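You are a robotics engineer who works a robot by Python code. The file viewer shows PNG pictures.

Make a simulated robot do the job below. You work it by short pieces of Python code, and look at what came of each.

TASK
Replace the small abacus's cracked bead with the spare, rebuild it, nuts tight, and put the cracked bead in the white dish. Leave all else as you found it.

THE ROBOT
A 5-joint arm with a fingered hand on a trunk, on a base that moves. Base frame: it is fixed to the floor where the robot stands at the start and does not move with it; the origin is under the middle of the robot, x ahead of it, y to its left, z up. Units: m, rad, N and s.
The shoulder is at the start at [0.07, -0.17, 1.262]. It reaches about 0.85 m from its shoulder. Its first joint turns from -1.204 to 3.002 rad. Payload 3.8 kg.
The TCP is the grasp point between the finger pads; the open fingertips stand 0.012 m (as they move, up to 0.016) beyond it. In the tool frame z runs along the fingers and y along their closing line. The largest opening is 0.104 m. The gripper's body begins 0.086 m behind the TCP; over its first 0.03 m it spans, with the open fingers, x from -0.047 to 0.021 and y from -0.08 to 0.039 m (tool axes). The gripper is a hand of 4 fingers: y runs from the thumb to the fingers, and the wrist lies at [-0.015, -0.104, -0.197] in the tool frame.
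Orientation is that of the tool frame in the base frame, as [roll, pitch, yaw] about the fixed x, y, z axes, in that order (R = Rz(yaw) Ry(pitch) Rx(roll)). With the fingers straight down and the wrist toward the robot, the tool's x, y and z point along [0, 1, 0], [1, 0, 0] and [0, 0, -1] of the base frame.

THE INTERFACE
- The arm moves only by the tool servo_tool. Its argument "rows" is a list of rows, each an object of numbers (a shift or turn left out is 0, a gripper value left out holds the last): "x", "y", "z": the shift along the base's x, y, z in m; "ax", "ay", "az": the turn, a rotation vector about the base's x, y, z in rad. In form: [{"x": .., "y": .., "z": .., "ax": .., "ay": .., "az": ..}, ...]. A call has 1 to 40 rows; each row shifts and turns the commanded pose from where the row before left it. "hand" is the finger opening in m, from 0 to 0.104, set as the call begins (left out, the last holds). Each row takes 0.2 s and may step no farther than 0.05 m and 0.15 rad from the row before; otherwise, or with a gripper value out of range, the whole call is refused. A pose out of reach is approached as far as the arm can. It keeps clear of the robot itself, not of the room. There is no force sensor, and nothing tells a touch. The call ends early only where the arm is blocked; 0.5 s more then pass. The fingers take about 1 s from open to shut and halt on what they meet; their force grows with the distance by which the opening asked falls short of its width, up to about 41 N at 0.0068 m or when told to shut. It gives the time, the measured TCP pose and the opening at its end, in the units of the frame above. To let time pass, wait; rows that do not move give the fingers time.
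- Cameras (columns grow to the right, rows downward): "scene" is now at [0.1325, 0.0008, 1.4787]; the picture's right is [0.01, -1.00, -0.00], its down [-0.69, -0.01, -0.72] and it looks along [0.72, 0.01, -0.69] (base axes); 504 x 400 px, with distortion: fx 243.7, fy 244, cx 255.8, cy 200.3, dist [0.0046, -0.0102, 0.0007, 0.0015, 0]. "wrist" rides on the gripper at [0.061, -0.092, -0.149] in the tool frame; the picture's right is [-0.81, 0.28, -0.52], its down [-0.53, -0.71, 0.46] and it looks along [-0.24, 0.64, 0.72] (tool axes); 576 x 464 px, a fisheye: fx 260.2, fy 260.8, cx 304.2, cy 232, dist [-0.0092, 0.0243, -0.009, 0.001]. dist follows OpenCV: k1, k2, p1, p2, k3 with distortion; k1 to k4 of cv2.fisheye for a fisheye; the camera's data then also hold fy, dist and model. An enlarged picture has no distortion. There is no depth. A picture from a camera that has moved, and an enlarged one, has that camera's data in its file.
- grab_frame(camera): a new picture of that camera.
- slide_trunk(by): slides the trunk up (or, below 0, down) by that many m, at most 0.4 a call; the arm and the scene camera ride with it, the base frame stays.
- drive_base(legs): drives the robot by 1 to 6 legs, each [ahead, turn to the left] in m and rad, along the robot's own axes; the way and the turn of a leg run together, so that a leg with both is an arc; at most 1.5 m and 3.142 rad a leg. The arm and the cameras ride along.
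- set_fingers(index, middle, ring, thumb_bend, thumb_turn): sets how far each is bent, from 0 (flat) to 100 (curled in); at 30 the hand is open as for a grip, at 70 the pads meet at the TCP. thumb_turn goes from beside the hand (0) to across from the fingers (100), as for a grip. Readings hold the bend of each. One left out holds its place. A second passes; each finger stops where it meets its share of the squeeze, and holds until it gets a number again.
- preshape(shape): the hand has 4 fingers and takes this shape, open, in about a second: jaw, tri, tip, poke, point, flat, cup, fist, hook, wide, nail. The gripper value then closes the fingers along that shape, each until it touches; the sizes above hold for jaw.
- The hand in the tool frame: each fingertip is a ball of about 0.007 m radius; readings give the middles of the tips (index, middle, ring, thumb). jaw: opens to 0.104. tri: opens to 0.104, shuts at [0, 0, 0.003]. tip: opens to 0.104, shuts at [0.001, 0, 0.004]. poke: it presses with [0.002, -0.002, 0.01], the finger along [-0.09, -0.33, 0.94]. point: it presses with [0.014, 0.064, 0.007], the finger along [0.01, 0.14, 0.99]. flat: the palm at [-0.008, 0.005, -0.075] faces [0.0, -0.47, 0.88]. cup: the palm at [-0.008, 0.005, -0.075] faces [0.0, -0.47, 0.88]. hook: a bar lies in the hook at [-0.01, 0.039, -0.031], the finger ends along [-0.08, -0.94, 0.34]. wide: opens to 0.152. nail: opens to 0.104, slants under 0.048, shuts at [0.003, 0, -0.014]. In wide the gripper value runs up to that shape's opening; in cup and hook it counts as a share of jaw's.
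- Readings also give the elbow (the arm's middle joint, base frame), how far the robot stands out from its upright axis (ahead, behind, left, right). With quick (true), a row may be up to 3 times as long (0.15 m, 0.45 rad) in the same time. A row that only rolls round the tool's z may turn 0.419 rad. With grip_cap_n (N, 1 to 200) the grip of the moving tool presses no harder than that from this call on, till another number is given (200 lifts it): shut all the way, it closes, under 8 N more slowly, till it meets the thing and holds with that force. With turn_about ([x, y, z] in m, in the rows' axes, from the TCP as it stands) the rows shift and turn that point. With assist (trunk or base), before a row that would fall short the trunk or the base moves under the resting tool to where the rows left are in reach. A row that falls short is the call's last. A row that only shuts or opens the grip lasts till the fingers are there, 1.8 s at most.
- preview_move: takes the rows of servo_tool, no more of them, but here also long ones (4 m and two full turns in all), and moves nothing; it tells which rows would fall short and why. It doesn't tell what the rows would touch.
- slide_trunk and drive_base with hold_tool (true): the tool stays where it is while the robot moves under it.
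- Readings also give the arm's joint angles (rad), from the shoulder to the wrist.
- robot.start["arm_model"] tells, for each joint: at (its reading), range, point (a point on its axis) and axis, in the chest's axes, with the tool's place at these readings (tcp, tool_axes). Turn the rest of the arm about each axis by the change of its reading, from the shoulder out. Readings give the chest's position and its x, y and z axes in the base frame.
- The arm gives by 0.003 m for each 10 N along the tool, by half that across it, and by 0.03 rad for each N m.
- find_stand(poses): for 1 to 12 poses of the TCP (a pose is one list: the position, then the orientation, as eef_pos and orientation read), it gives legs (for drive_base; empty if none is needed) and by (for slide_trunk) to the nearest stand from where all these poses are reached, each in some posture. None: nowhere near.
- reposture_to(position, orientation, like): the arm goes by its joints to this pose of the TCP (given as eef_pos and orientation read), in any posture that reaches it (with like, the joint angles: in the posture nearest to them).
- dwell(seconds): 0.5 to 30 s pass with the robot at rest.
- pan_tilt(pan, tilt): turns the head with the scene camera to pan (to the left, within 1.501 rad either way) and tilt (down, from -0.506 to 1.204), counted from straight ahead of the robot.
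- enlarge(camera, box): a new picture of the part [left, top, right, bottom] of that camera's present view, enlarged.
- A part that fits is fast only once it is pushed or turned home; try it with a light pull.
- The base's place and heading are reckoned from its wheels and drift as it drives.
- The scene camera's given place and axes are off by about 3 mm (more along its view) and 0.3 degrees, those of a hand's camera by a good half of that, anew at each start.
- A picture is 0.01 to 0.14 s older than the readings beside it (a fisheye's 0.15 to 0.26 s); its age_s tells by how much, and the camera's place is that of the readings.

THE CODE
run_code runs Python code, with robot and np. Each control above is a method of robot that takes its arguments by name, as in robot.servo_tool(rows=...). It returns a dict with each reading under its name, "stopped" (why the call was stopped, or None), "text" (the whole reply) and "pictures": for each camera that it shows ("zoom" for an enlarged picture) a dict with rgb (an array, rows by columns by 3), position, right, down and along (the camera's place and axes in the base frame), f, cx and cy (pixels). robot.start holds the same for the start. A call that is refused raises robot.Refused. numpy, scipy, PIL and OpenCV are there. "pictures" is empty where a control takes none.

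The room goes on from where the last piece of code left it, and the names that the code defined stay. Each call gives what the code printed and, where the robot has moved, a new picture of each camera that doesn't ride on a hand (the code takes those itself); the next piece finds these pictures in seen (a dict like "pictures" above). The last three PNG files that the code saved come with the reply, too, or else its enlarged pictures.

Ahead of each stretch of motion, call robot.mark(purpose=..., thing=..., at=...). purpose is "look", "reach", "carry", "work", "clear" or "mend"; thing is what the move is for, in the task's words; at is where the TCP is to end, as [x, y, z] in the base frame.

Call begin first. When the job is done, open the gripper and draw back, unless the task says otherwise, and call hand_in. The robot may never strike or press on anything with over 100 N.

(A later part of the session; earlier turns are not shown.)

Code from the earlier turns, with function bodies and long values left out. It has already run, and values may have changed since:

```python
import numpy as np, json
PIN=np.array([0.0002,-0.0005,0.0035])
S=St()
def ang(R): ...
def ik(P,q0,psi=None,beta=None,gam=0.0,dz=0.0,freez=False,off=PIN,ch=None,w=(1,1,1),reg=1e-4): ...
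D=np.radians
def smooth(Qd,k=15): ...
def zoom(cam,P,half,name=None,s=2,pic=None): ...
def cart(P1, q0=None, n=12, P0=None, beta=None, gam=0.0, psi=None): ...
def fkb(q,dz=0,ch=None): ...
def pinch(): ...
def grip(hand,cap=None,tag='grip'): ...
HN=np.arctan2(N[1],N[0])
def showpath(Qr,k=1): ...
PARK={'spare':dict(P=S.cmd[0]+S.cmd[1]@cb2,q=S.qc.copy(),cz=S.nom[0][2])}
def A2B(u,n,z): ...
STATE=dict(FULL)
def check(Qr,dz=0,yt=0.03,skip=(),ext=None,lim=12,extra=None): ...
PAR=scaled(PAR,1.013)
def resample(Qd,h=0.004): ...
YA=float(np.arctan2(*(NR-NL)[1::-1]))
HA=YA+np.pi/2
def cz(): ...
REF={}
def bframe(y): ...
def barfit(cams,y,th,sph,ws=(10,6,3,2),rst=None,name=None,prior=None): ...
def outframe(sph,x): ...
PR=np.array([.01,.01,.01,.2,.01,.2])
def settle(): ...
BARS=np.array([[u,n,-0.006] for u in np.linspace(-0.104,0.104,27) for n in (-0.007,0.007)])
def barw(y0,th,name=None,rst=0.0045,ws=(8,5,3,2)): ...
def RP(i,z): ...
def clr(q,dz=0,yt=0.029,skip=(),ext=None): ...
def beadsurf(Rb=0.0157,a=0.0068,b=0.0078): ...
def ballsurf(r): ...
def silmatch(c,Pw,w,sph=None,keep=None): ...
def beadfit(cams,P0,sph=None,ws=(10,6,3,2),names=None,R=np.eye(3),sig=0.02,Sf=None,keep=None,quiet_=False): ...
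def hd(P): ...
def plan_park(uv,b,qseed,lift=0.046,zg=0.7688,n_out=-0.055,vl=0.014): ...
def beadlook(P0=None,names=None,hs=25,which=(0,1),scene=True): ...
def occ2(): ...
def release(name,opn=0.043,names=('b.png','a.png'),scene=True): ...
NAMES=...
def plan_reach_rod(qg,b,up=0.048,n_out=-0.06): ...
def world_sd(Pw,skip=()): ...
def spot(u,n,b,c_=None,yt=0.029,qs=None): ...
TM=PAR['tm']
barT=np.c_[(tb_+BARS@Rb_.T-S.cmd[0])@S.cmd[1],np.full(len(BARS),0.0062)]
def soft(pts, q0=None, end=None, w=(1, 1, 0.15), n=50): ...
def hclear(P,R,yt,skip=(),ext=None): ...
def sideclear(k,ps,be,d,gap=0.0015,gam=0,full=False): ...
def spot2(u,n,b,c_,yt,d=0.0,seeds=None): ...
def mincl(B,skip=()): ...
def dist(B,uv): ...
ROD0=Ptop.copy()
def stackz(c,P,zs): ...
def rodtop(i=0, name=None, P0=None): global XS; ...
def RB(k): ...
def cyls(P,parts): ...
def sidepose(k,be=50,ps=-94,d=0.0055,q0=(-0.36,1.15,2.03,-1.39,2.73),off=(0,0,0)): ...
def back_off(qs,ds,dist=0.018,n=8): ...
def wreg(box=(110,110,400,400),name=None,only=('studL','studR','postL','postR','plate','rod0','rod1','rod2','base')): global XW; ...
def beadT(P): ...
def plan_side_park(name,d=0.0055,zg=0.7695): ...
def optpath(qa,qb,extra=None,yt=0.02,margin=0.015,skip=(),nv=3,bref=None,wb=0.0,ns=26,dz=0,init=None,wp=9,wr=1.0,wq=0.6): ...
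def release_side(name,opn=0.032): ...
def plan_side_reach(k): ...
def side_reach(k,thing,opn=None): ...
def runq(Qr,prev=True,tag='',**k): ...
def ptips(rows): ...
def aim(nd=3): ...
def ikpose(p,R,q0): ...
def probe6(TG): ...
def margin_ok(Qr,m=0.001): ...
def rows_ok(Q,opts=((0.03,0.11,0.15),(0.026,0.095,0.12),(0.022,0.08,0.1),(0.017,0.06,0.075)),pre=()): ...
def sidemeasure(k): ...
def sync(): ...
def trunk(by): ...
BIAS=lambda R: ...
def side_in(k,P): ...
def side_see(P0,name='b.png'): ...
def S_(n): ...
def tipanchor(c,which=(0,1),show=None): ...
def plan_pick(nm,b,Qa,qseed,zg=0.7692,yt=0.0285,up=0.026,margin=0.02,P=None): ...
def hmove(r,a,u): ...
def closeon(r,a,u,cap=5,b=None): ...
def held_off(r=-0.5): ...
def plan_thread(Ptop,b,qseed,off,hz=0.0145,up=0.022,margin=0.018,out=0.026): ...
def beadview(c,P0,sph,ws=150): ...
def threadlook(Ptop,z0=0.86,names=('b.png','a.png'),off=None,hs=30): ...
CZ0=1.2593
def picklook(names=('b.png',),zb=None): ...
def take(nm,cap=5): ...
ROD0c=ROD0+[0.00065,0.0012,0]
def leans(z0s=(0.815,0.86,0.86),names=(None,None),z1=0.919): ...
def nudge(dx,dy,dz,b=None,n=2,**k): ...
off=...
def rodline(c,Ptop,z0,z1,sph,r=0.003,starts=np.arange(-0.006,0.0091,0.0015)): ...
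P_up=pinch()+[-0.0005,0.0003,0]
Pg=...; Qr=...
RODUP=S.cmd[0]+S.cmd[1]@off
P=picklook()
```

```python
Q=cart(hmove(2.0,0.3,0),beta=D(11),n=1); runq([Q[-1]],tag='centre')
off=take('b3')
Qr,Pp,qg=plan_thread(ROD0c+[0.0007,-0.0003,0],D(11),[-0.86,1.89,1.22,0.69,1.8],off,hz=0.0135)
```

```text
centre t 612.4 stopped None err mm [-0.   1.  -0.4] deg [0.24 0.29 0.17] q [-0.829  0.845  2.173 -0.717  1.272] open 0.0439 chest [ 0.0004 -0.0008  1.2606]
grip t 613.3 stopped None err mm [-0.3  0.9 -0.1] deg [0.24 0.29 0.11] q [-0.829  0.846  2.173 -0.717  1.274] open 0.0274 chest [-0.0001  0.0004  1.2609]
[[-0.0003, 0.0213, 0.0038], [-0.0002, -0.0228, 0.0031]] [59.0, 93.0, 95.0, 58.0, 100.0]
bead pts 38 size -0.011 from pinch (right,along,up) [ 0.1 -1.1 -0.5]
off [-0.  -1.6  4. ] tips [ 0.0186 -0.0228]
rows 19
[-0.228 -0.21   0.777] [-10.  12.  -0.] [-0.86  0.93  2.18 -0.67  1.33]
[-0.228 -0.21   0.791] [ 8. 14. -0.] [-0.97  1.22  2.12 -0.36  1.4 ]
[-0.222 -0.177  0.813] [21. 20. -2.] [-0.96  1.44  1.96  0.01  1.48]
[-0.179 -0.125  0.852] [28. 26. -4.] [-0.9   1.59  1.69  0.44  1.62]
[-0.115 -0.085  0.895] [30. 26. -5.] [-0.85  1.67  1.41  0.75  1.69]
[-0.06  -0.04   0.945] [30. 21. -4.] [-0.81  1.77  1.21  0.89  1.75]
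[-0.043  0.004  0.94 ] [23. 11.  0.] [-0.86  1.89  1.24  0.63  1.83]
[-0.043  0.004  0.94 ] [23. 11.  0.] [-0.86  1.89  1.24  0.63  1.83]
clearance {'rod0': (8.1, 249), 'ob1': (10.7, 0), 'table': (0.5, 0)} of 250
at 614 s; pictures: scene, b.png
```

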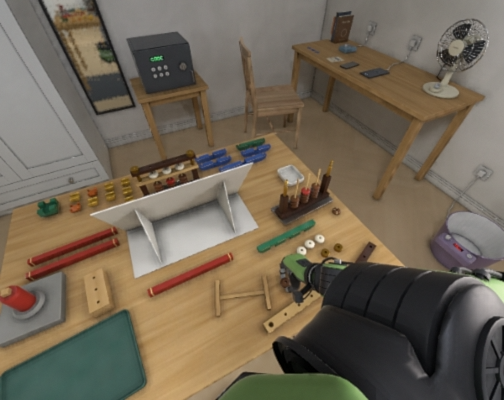

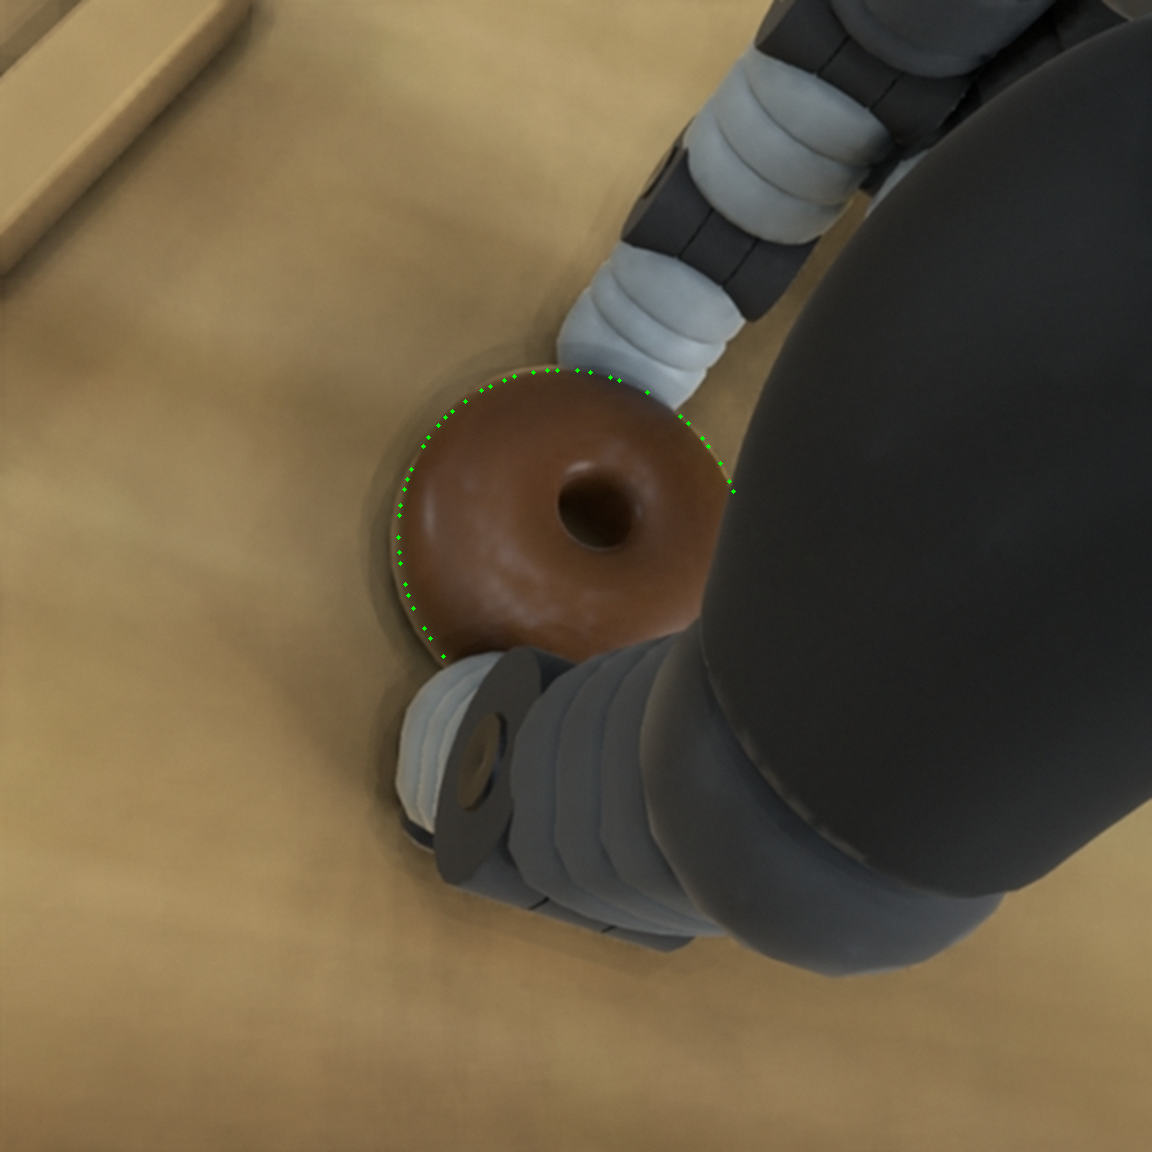

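```python
ZR3=zoom('scene',A2B(0,0,-0.035),42)
robot.mark(purpose='carry',thing=NAMES['b3'],at=np.r_[Pp[:2],0.845].tolist())
runq(Qr,tag='over rod'); settle()
d=threadlook(ROD0c,0.845,off=off); o=leans((0.845,0.86,0.86))
```

```text
over rod t 618.1 stopped None err mm [ 0.8 -0.6  0.3] deg [ 0.24  0.39 -0.07] q [-0.86   1.881  1.237  0.639  1.836] open 0.0264 chest [ 0.0014 -0.0018  1.2598]
bead 38 pts size -0.000 shift [ 0.6 -0.6  0. ]; rod 80 pts off 0.6 lean -0.43 r 3.03; bead-rod 1.01 along [ 0.7  -0.72]
bead 49 pts size -0.009 shift [-1.6 -4.8 -1.4]; rod 144 pts off 5.1 lean 0.04 r 3.02; bead-rod 0.05 along [-0.09 -1.  ]
bead from rod, base mm [ 1.29 -0.16]
  rod0 n 86 top off -0.4 lean -0.41 base off 0.6 r 3.06 lat [ 0.69 -0.72]
  rod1 n 127 top off -0.6 lean -0.26 base off -0.0 r 3.08 lat [ 0.29 -0.96]
  rod2 n 112 top off -1.3 lean -0.26 base off -0.6 r 3.01 lat [-0.05 -1.  ]
  stud-1 n 134 off at 0.895 0.5 lean -0.46 r 5.86
  stud1 n 108 off at 0.895 -1.5 lean -0.11 r 5.79
  rod0 n 128 top off 3.2 lean 0.02 base off 3.2 r 3.05 lat [-0.09 -1.  ]
  rod1 n 40 top off 3.9 lean 0.05 base off 3.8 r 2.77 lat [-0.14 -0.99]
  rod2 n 94 top off 3.8 lean -0.13 base off 4.2 r 2.99 lat [-0.19 -0.98]
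  stud-1 n 154 off at 0.895 2.0 lean 0.10 r 5.92
  stud1 n 150 off at 0.895 4.3 lean -0.25 r 5.70
at 619 s; pictures: scene, b.png, a.png
```

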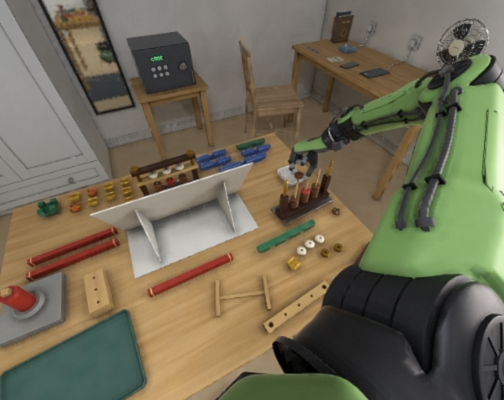

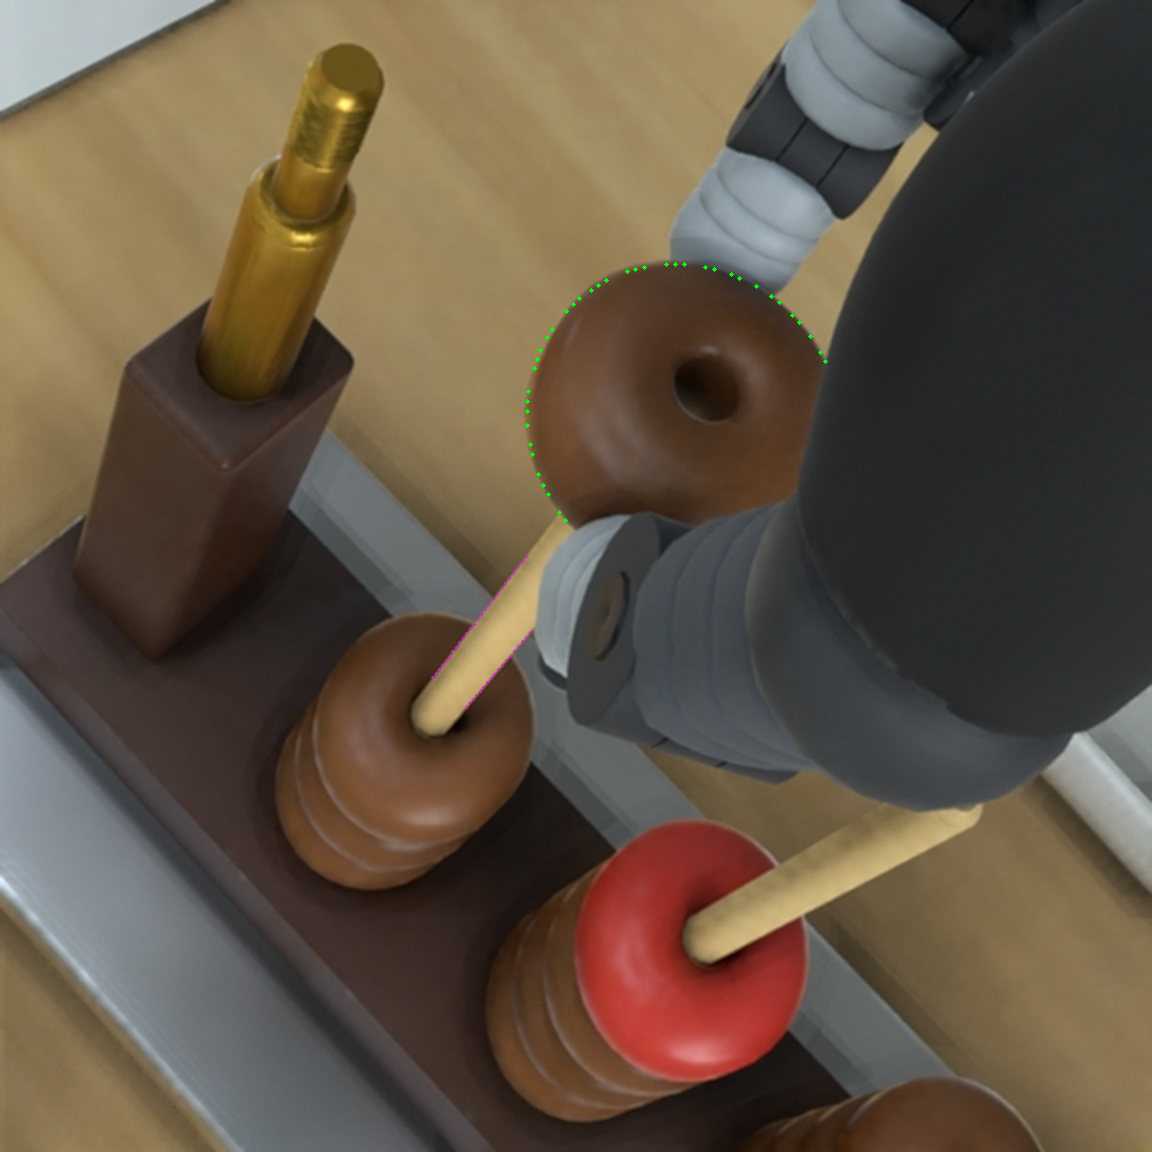

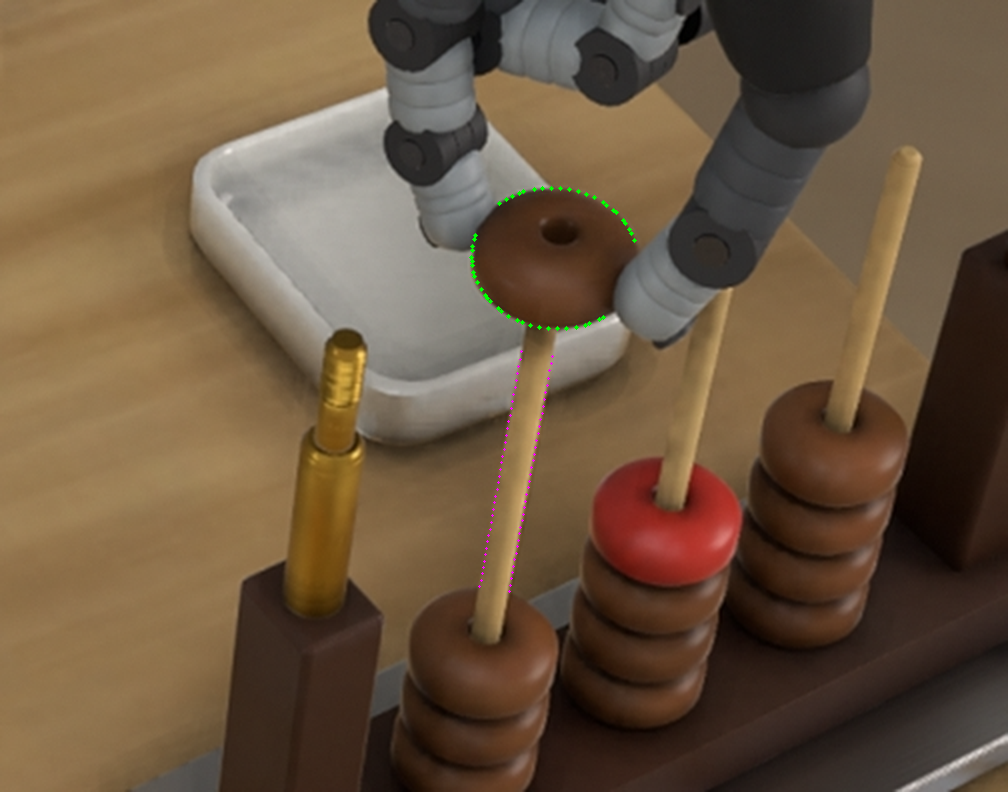

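```python
nudge(-1.0,0.15,-3,D(11))
trunk(-0.020); settle()
print(pinch(),S.tips[[0,3]])
Zs=zoom('scene',pinch()-[0,0,0.012],20,'a.png',2)
o=leans((0.845,0.86,0.86),z1=0.905)
```

```text
nudge t 619.4 stopped None err mm [ 0.9 -1.1  1.1] deg [0.24 0.26 0.07] q [-0.86   1.876  1.246  0.621  1.838] open 0.0264 chest [ 0.0005 -0.0009  1.2604]
trunk (aim moved [ 0.9 -0.3  0.1]) t 620.3 stopped None err mm [-0.5 -0.1  0.8] deg [0.19 0.16 0.07] q [-0.86   1.878  1.246  0.623  1.838] open 0.0248 chest [ 0.0001 -0.0005  1.2412]
[ 0.6993 -0.0013  0.9174] [[ 0.0007  0.0186  0.004 ]
 [ 0.     -0.0229  0.0023]]
  rod0 n 40 top off -0.1 lean -0.37 base off 0.7 r 2.98 lat [ 0.68 -0.73]
  rod1 n 82 top off -0.6 lean -0.21 base off -0.1 r 3.06 lat [ 0.28 -0.96]
  rod2 n 130 top off -1.4 lean -0.27 base off -0.7 r 3.00 lat [-0.05 -1.  ]
  stud-1 n 144 off at 0.895 0.8 lean -0.31 r 5.87
  stud1 n 71 off at 0.895 -1.5 lean -0.09 r 5.81
  rod0 n 108 top off 3.2 lean 0.16 base off 2.8 r 3.04 lat [-0.09 -1.  ]
  rod1 n 49 top off 4.5 lean 0.91 base off 2.3 r 3.01 lat [-0.14 -0.99]
  rod2 n 90 top off 3.8 lean -0.12 base off 4.1 r 3.02 lat [-0.19 -0.98]
  stud-1 n 118 off at 0.895 2.1 lean 0.35 r 5.94
  stud1 n 133 off at 0.895 4.4 lean 0.21 r 5.78
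at 621 s; pictures: scene, a.png
```

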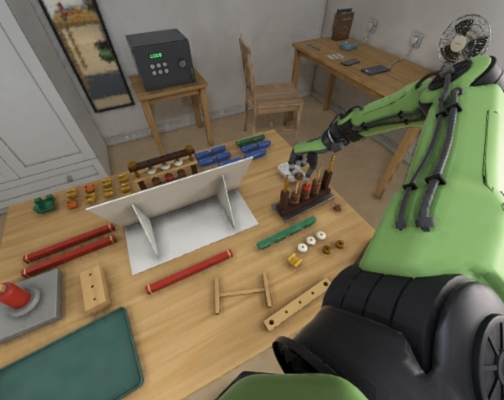

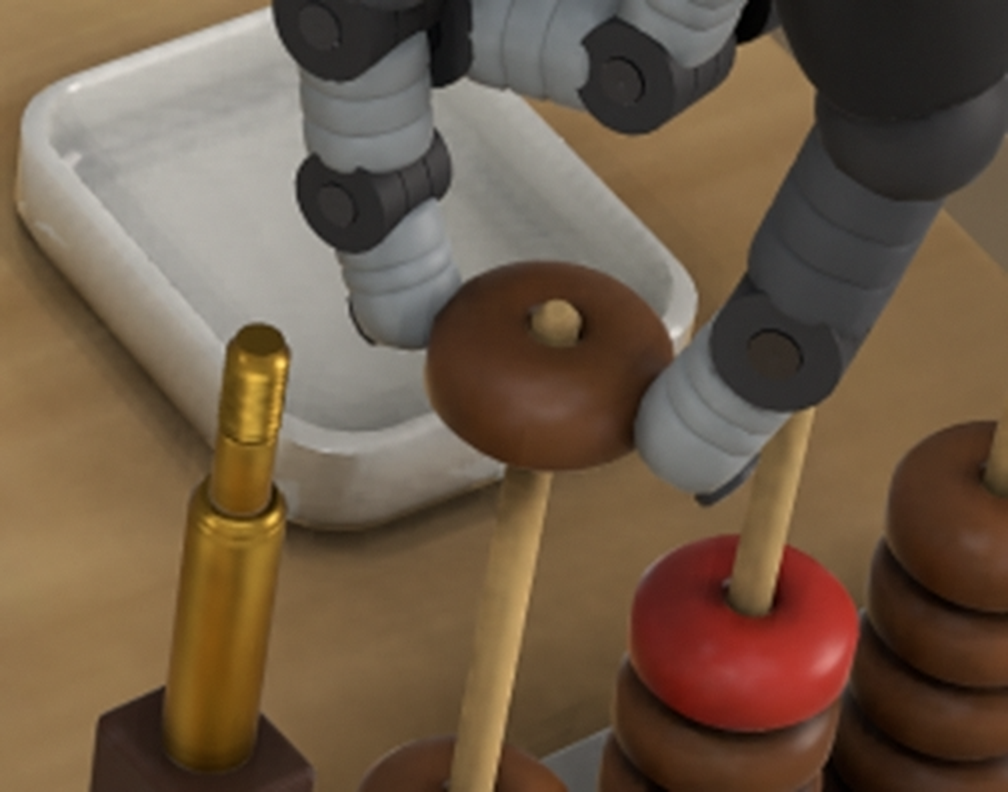

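```python
trunk(0.8475-pinch()[2]); print(pinch())
robot.mark(purpose='clear',thing=NAMES['b3'],at=np.r_[pinch()[:2],1.0].tolist())
grip(0.041); STATE['n0']=4
trunk(1.331-cz()); print(pinch(),cz()); settle()
o=leans((0.86,0.86,0.86),names=('b.png','a.png'))
print({k:(type(v),list(v.keys()) if isinstance(v,dict) else len(v)) for k,v in REF.items()})
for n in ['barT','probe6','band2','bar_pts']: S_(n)
print(PR,TM,BARS.shape)
```

```text
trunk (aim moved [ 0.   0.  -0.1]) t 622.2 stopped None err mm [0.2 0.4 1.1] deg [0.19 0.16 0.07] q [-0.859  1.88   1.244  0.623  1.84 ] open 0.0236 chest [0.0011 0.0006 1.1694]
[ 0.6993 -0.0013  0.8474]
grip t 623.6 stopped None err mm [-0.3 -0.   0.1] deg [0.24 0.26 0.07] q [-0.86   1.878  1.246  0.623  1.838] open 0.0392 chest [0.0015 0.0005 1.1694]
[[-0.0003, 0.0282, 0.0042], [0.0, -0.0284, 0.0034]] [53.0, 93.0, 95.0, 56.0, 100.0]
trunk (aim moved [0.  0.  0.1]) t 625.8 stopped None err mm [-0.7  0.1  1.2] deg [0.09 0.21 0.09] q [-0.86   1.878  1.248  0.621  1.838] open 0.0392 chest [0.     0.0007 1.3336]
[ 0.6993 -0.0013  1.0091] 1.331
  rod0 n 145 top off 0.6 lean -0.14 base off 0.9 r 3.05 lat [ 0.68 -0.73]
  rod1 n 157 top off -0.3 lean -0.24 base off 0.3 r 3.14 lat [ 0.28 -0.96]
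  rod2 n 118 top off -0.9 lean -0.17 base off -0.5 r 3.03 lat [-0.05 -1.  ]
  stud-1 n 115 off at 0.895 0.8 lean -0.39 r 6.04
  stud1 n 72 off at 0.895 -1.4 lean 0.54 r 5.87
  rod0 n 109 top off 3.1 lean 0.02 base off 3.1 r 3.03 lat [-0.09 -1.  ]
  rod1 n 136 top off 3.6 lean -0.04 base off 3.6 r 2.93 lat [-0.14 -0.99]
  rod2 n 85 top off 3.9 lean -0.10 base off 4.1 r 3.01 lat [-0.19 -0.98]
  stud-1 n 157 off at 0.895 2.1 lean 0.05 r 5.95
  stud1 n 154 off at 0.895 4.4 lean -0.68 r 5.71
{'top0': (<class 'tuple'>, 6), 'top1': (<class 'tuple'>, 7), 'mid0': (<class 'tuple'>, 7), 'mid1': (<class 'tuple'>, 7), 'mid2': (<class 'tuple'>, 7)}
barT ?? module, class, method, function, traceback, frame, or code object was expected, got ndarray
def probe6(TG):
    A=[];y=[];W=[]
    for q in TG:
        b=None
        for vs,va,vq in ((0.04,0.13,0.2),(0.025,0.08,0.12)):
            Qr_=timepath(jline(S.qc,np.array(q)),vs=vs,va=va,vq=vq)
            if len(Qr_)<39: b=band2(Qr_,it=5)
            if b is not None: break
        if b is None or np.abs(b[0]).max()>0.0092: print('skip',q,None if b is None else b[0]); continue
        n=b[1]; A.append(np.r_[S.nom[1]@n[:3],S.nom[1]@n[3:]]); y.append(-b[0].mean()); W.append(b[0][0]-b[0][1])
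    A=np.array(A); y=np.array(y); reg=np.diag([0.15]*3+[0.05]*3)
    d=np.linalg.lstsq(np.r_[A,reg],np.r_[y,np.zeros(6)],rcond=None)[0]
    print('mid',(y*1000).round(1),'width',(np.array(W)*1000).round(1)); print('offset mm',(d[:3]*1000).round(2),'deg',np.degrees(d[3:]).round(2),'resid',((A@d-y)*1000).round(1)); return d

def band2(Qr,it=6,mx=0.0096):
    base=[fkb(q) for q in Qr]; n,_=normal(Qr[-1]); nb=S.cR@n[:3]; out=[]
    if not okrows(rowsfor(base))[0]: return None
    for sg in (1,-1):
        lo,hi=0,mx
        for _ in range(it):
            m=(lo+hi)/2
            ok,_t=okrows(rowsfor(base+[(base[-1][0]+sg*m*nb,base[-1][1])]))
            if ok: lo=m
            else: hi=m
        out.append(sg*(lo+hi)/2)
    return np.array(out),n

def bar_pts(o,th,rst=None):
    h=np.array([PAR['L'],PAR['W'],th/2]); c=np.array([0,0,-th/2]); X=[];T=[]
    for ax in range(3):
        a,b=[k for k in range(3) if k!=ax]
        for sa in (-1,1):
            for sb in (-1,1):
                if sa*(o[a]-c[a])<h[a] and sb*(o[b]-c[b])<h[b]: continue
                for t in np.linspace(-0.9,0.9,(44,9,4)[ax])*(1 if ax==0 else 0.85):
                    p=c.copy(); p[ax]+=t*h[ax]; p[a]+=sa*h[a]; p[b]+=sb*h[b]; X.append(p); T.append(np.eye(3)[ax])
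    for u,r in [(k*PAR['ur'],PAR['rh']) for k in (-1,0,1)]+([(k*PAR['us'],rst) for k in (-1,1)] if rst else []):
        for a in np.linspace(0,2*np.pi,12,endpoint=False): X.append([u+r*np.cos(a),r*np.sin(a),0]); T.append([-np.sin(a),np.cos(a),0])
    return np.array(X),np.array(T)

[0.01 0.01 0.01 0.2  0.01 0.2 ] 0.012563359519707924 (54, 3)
at 626 s; pictures: scene, b.png, a.png
```

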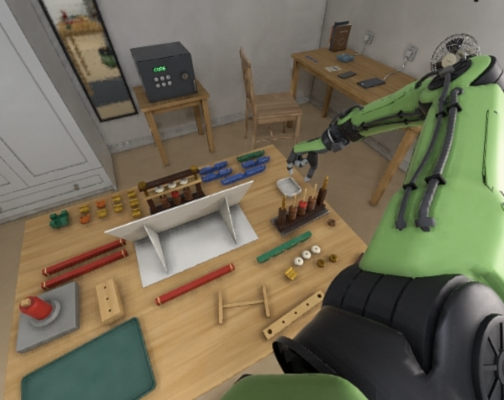

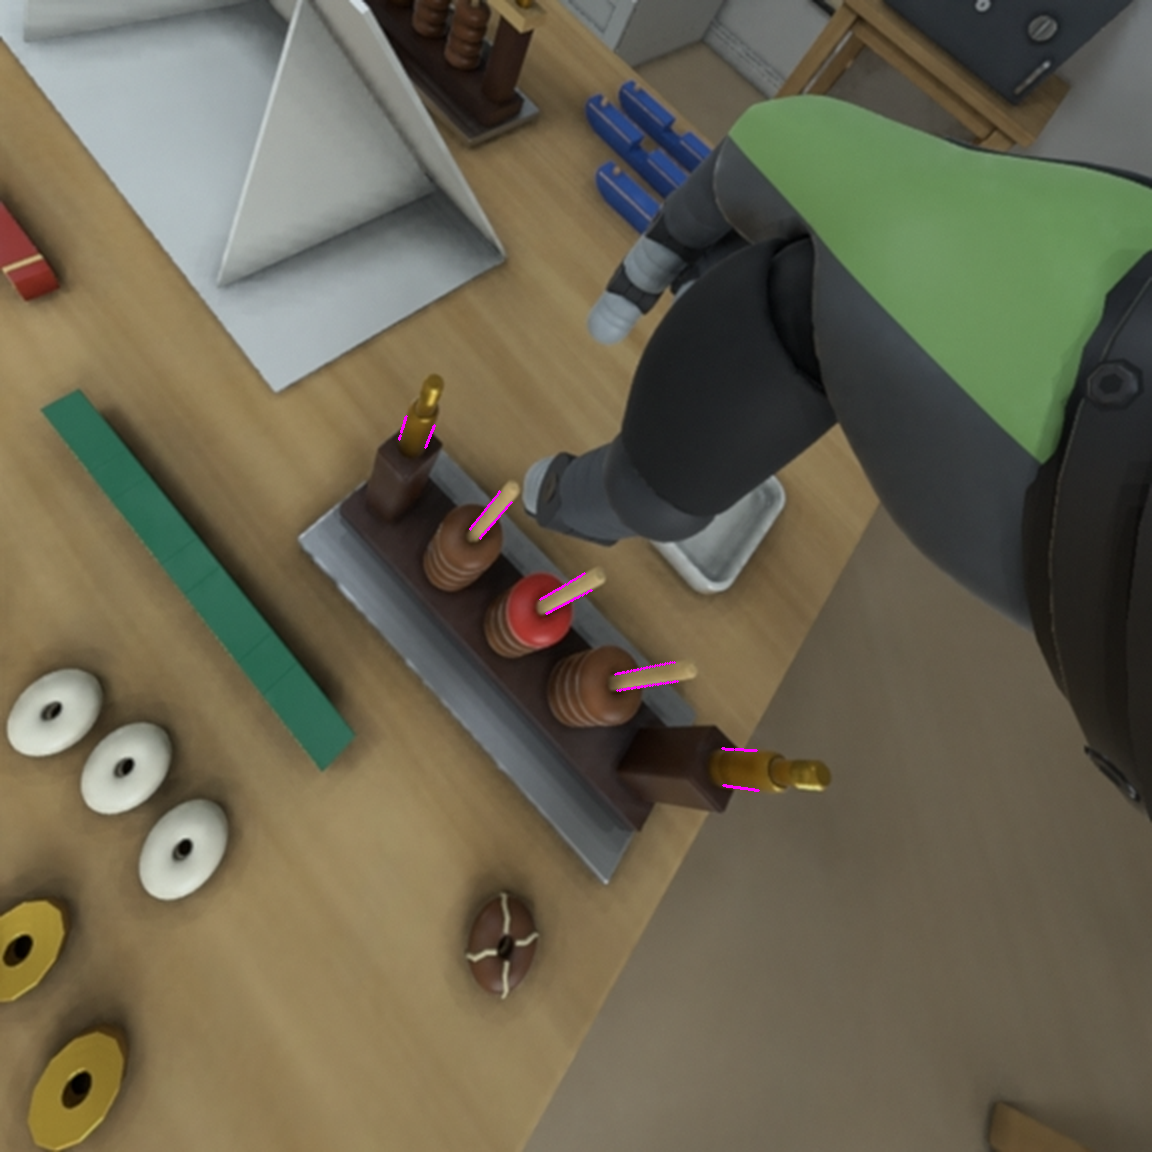

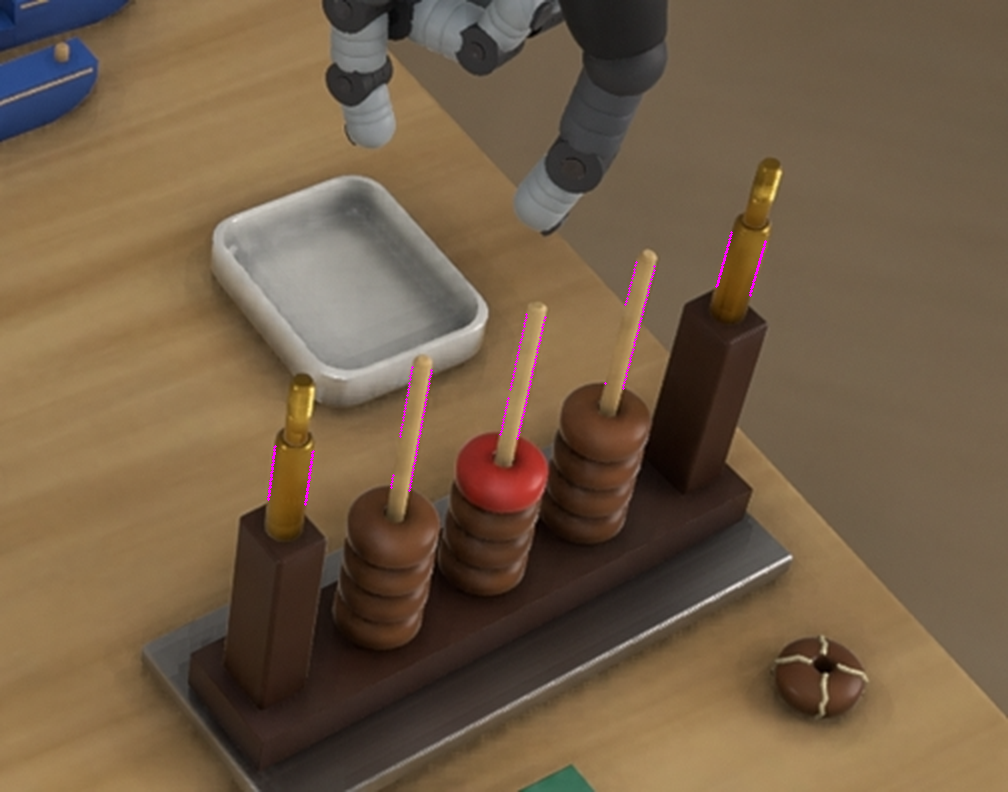

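```python
def brief(x):
    if isinstance(x,dict): return 'pic' if 'rgb' in x else {k:brief(v) for k,v in x.items()}
    if isinstance(x,(tuple,list)): return [brief(v) for v in x]
    if isinstance(x,np.ndarray): return x.round(4).tolist()
    return round(float(x),4) if isinstance(x,(float,np.floating)) else x
for k,v in REF.items(): print(k,brief(v))
print(brief(PARK['mid']),brief(PARK['top'])); print(barT.shape, barT[:3], BARS[:3])
pm=PARK['mid']; p_,R_=fkb(pm['q']); print('park pinch',p_+R_@PIN,np.degrees(ang(R_)),np.degrees(pm['yaw']),np.degrees([HA,YA,HN]))
Zs=zoom('scene',pm['P'],60,'a.png',2)
y=barfit([Zs],pm['y'],TM,np.zeros((1,4)),rst=0.0065,prior=np.array([.01,.01,.0005,.2,.002,.002]),name=('b.png',))
```

```text
top0 ['pic', 'pic', [[0.7275, -0.0391, 0.9265], [[-0.6064, 0.7749, -0.1784], [0.7434, 0.6321, 0.2187], [0.2822, -0.0, -0.9593]]], [-0.856, 1.7817, 1.2009, 0.4887, 2.0986], 1.2607, [[0.0014, 0.0175, 0.0046], [-0.008, -0.0031, -0.0534], [-0.026, -0.0072, -0.0596], [-0.0001, -0.0189, 0.003]]]
top1 ['pic', 'pic', [[0.7276, -0.0393, 0.9634], [[-0.5968, 0.7749, -0.2083], [0.7316, 0.6321, 0.2554], [0.3296, -0.0, -0.9441]]], [-0.8361, 1.7736, 1.167, 0.5608, 2.1231], 1.2867, [0.0013, -0.0004, 0.0368, -0.0006, -0.0224, 0.0412], [0.7249, -0.0385, 0.9309, -0.884, 0.0, 0.0]]
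mid0 ['pic', 'pic', [[0.7274, -0.0384, 0.8836], [[-0.633, 0.7716, -0.0631], [0.7678, 0.6361, 0.0765], [0.0992, -0.0, -0.9951]]], [-0.9254, 1.8252, 1.321, 0.2242, 2.0222], 1.249, [0.7272, -0.0382, 0.9279, -0.8816, 0.0, 0.0], [[-0.0005, 0.0163, 0.0051], [-0.0084, -0.0044, -0.0559], [-0.0248, -0.0061, -0.0633], [0.0007, -0.0181, 0.0017]]]
mid1 ['pic', 'pic', [[0.7274, -0.0384, 0.9136], [[-0.633, 0.7716, -0.0631], [0.7678, 0.6361, 0.0765], [0.0992, -0.0, -0.9951]]], [-0.9254, 1.8252, 1.321, 0.2242, 2.0222], 1.279, [0.7264, -0.0382, 0.9222, -0.8796, 0.0, 0.0], [-0.0009, -0.001, -0.0116, 0.0061, 0.0006, 0.0082]]
mid2 ['pic', 'pic', [[0.7274, -0.0384, 0.9656], [[-0.633, 0.7716, -0.0631], [0.7678, 0.6361, 0.0765], [0.0992, -0.0, -0.9951]]], [-0.9254, 1.8252, 1.321, 0.2242, 2.0222], 1.331, [0.7263, -0.0381, 0.9284, -0.88, 0.0, 0.0], [0.0006, 0.0004, 0.0383, 0.0042, -0.0039, 0.0108]]
{'P': [0.356, -0.0338, 0.767], 'yaw': -0.8582, 'q': [-0.8875, 0.5933, 1.9985, -0.4671, 0.7687], 'cz': 1.331, 'y': [0.356, -0.0338, 0.7713, -0.8582, 0.037, 0.0088], 'Z': 'pic'} {'P': [0.4946, -0.2107, 0.7665], 'yaw': -0.5779, 'q': [-1.0542, 1.2092, 1.2418, 0.6645, 1.2686], 'cz': 1.2867, 'y': [0.4946, -0.2107, 0.774, -0.5779, 0.0125, 0.0089], 'Z': 'pic'}
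(54, 4) [[ 0.1034 -0.0079  0.0141  0.0062]
 [ 0.1034  0.0061  0.0141  0.0062]
 [ 0.0954 -0.0079  0.0133  0.0062]] [[-0.104 -0.007 -0.006]
 [-0.104  0.007 -0.006]
 [-0.096 -0.007 -0.006]]
park pinch [ 0.3554 -0.0334  0.7697] [40.5594  5.0746  0.    ] -49.1714372116132 [ 39.2035 -50.7965  39.1213]
bar mm [352.4 -36.6 774.6] yaw,roll,pitch deg [-49.33   2.12   0.46] [225] 0.47
at 626 s; pictures: a.png, b.png
```

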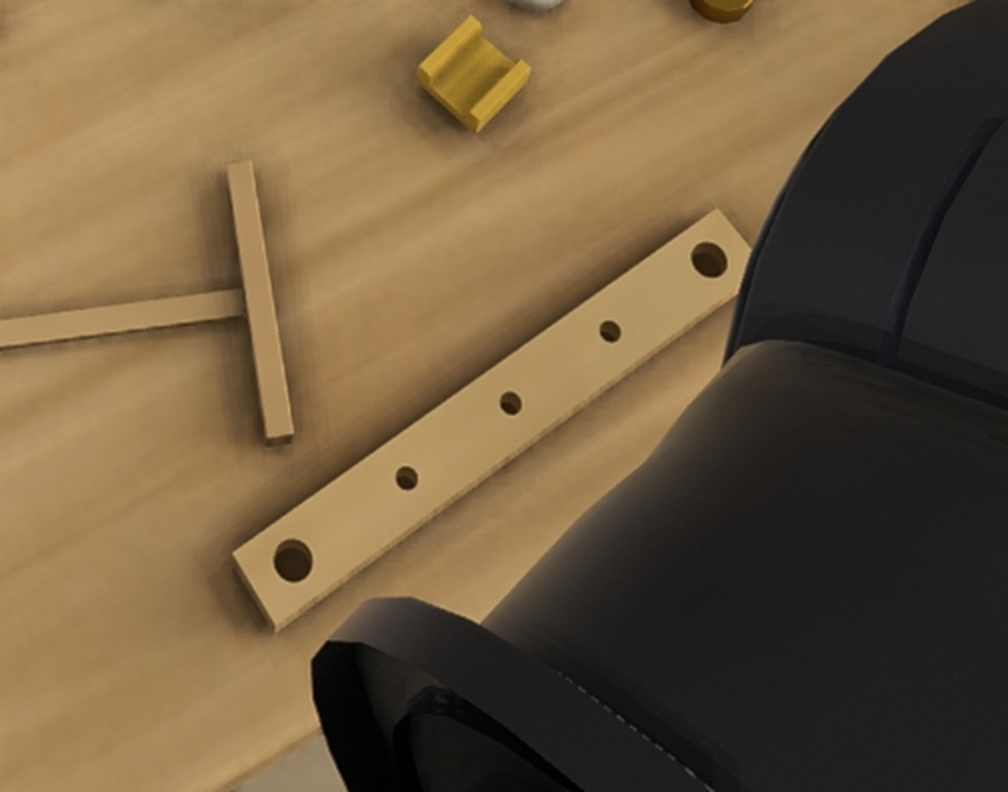

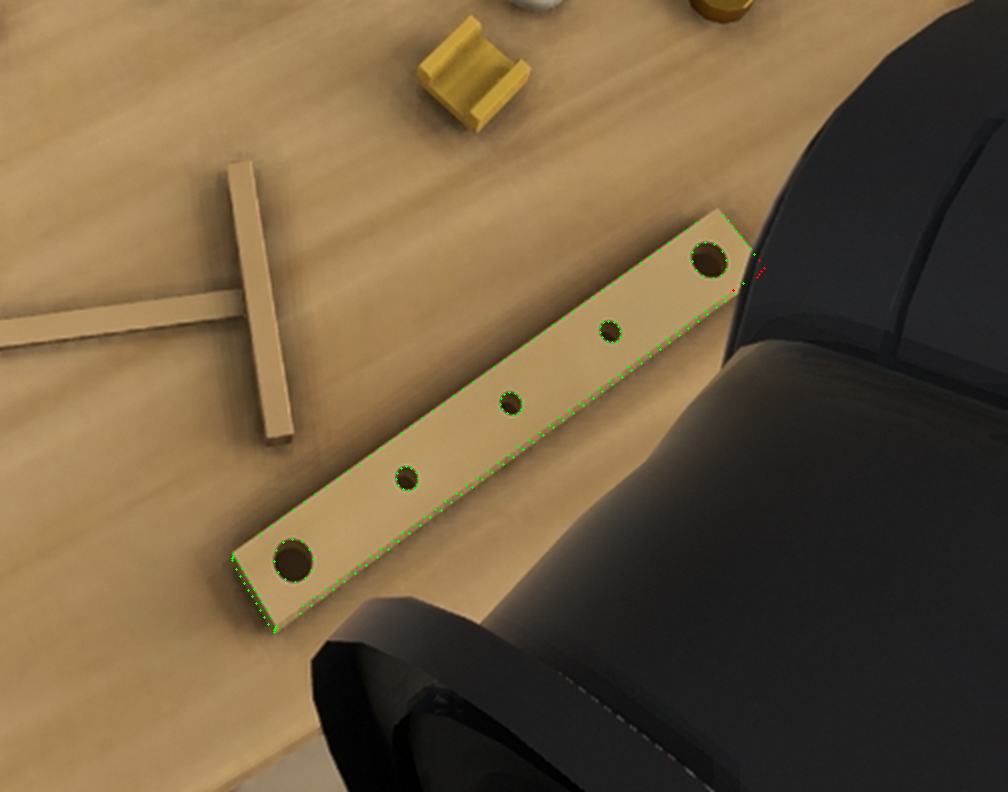

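```python
pm=PARK['mid']; Pg=np.r_[pm['P'][:2],0.7673]; psi=pm['yaw']+np.pi/2
qg,_,e=ik(Pg,pm['q'],psi=psi); print(qg.round(3),e,np.degrees(ang(fkb(qg)[1])),clr(qg,0,0.0275))
for up in (0.005,0.01,0.02,0.03):
    q,_,e=ik(Pg+[0,0,up],qg,psi=psi); print(up,q.round(2),round(e,5),np.degrees(ang(fkb(q)[1])).round(1))
Qb=cart(Pg+[0,0,0.026],q0=qg,psi=psi+D(4))[::-1]
Qm=optpath(S.qc,Qb[0],None,0.0275,margin=0.022)
Q=smooth(resample(np.r_[Qm,Qb]),8); Qr=rows_ok(Q); showpath(Qr,3); check(Q[::2],yt=0.0275,lim=15)
```

```text
[-0.881  0.585  1.991 -0.468  0.751] 3.3004106026001455e-10 [40.8286  4.5477 -0.    ] {'table': -1.2, 'p_mid': 7.2, 'ob4': 27.4}
0.005 [-0.89  0.61  2.01 -0.47  0.78] 0.0 [40.8  5.1  0. ]
0.01 [-0.91  0.63  2.02 -0.47  0.81] 0.0 [40.8  5.8  0. ]
0.02 [-0.93  0.68  2.04 -0.45  0.88] 0.0 [40.8  7.6  0. ]
0.03 [-0.97  0.75  2.05 -0.4   0.98] 0.0 [40.8 10.7  0. ]
rows 16
[-0.052 -0.006  0.999] [23. 12. -0.] [-0.86  1.86  1.28  0.6   1.82]
[-0.098 -0.059  0.948] [24. 17. -2.] [-0.86  1.71  1.47  0.49  1.7 ]
[-0.138 -0.114  0.894] [21. 16. -4.] [-0.89  1.52  1.68  0.23  1.54]
[-0.175 -0.178  0.848] [15. 12. -5.] [-0.92  1.25  1.88 -0.07  1.31]
[-0.212 -0.247  0.81 ] [ 9.  7. -3.] [-0.94  0.89  2.03 -0.35  0.99]
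[-0.234 -0.283  0.767] [ 2.  5. -0.] [-0.88  0.59  1.99 -0.47  0.75]
[-0.234 -0.283  0.767] [ 2.  5. -0.] [-0.88  0.59  1.99 -0.47  0.75]
clearance {'table': (-1.2, 222), 'p_mid': (7.2, 221)} of 223
at 626 s; pictures: scene
```

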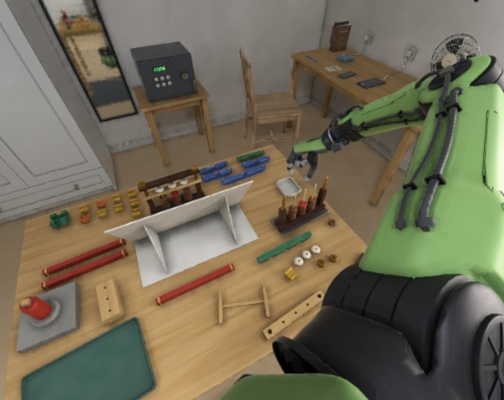

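```python
Pg2=Pg+[0,0,0.0025]; qg2,_,e=ik(Pg2,qg,psi=psi)
Qb=cart(Pg2+[0,0,0.024],q0=qg2,psi=psi+D(4))[::-1]
Qm=optpath(S.qc,Qb[0],None,0.0275,margin=0.022)
Q=smooth(resample(np.r_[Qm,Qb]),8); Qr=rows_ok(Q); check(Q[::2],yt=0.0275,lim=15)
robot.mark(purpose='reach',thing=NAMES['mid'],at=Pg.tolist())
runq(Qr,tag='to mid'); settle()
PAR['rh']=0.0038
y,Z=barw(pm['y'],TM,'b.png',rst=0.0065); print('beam top centre from pinch',hd(y[:3]),'yaw rel',np.degrees(y[3]+np.pi/2-ang(S.cmd[1])[0]))
Zs=zoom('scene',pinch(),25,'a.png',2)
```

```text
rows 16
clearance {'table': (2.0, 220), 'p_mid': (7.2, 220)} of 221
Traceback (most recent call last):
  File "code232", line 5, in <module>
    robot.mark(purpose='reach',thing=NAMES['mid'],at=Pg.tolist())
                                     ~~~~~^^^^^^^
KeyError: 'mid'
at 626 s; pictures: scene
```

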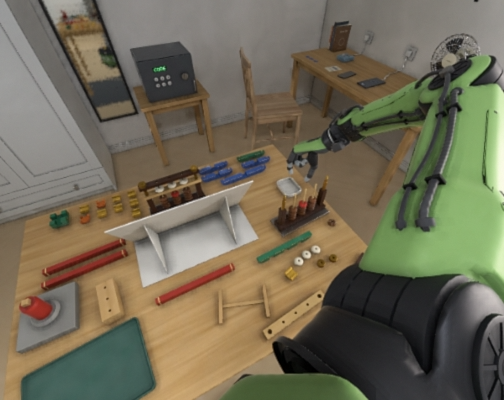

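```python
print(NAMES)
NAMES.update({'mid':'middle beam of the small abacus','top':'top bar of the small abacus','nutL':'left nut of the small abacus','nutR':'right nut of the small abacus'})
robot.mark(purpose='reach',thing=NAMES['mid'],at=Pg.tolist())
runq(Qr,tag='to mid'); settle()
PAR['rh']=0.0038
y,Z=barw(pm['y'],TM,'b.png',rst=0.0065); print('beam top centre from pinch',hd(y[:3]),'yaw rel',np.degrees(y[3]+np.pi/2-ang(S.cmd[1])[0]))
Zs=zoom('scene',pinch(),25,'a.png',2)
```

```text
{'w0': 'left white bead', 'w1': 'middle white bead', 'w2': 'right white bead', 'b3': 'top brown bead', 'b2': 'second brown bead', 'b1': 'third brown bead', 'b0': 'cracked bead', 'spare': 'spare bead'}
to mid t 630.1 stopped None err mm [ 0.7  1.  -0.7] deg [0.23 0.15 0.03] q [-0.89   0.597  1.997 -0.463  0.768] open 0.0392 chest [ 0.0009 -0.0001  1.3322]
bar mm [356.4 -33.6 772. ] yaw,roll,pitch deg [-49.08   1.92  -0.05] [162] 0.21
beam top centre from pinch [0.1 0.4 2.2] yaw rel 0.08680286637181873
at 631 s; pictures: scene, b.png, a.png
```

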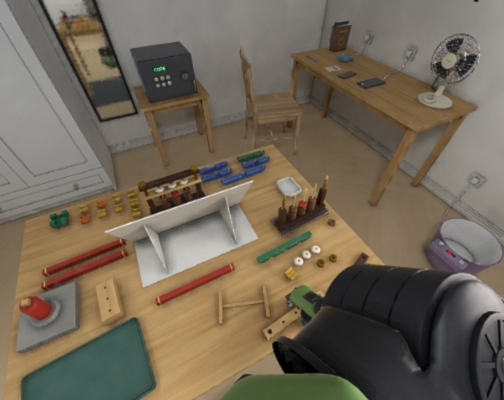

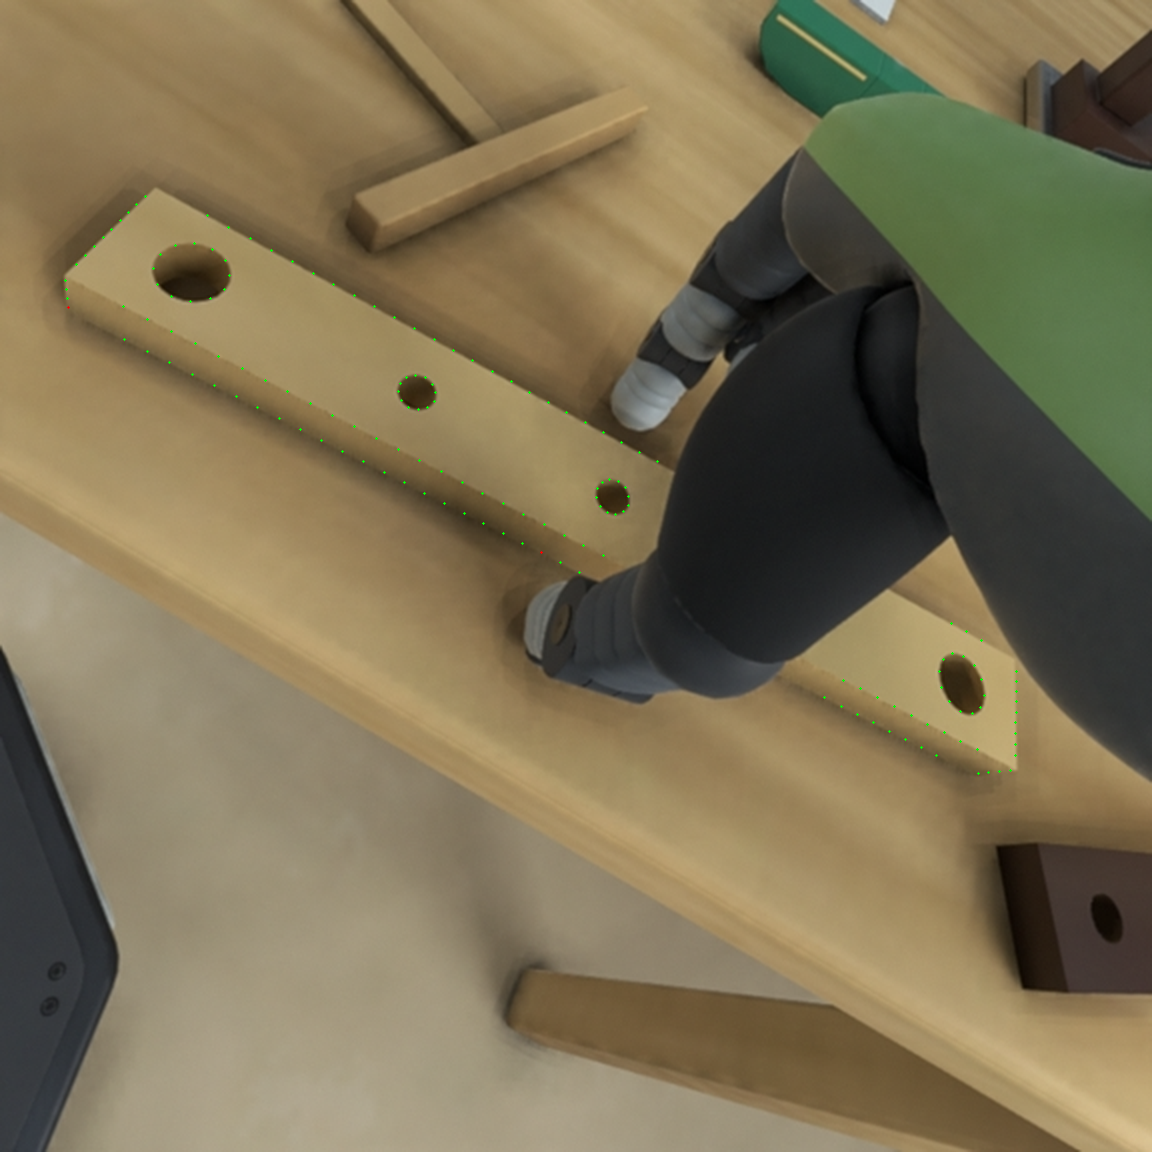

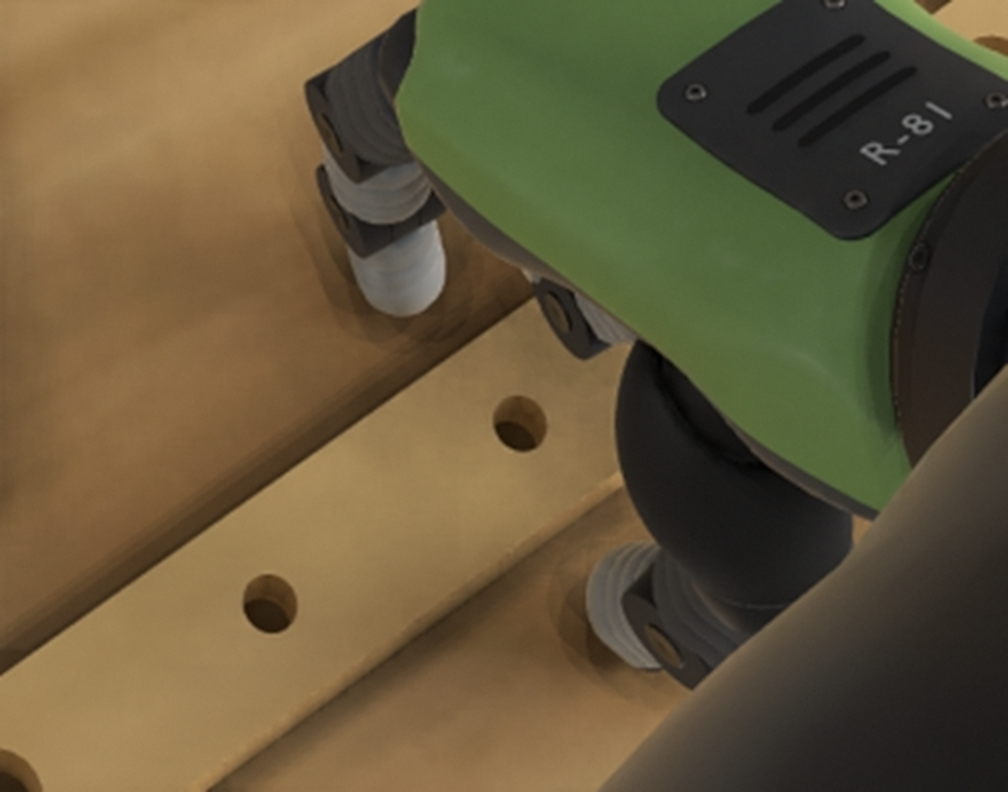

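```python
Q=cart(hmove(0.1,0.3,-1.9),psi=y[3]+np.pi/2,n=1); runq([Q[-1]],tag='down')
grip(0,18); settle()
y1,Z=barw(y,TM,'b.png',rst=0.0065); print('beam top centre from pinch',hd(y1[:3]),'yaw rel',np.degrees(y1[3]+np.pi/2-ang(S.cmd[1])[0]),np.degrees(ang(S.cmd[1])),S.tips[[0,3]])
```

```text
down t 631.5 stopped None err mm [ 1.  -0.2  1.5] deg [-0.18  0.19 -0.09] q [-0.887  0.592  1.998 -0.473  0.761] open 0.0412 chest [ 0.0011 -0.0001  1.3321]
grip t 633.2 stopped None err mm [0.3 0.3 0.4] deg [0.27 0.19 0.  ] q [-0.885  0.59   1.993 -0.466  0.757] open 0.0192 chest [0.0008 0.0002 1.3321]
[[0.0011, 0.0149, 0.0042], [-0.002, -0.0179, 0.0026]] [63.0, 97.0, 99.0, 62.0, 100.0]
bar mm [354.3 -31.3 770.8] yaw,roll,pitch deg [-52.89  -7.12  -6.18] [39] 0.39
beam top centre from pinch [-3.2  0.   2.9] yaw rel -3.8102643010359944 [40.9154  4.4856 -0.    ] [[ 0.0029  0.0156  0.0046]
 [-0.0009 -0.0183  0.0025]]
at 634 s; pictures: scene, b.png
```

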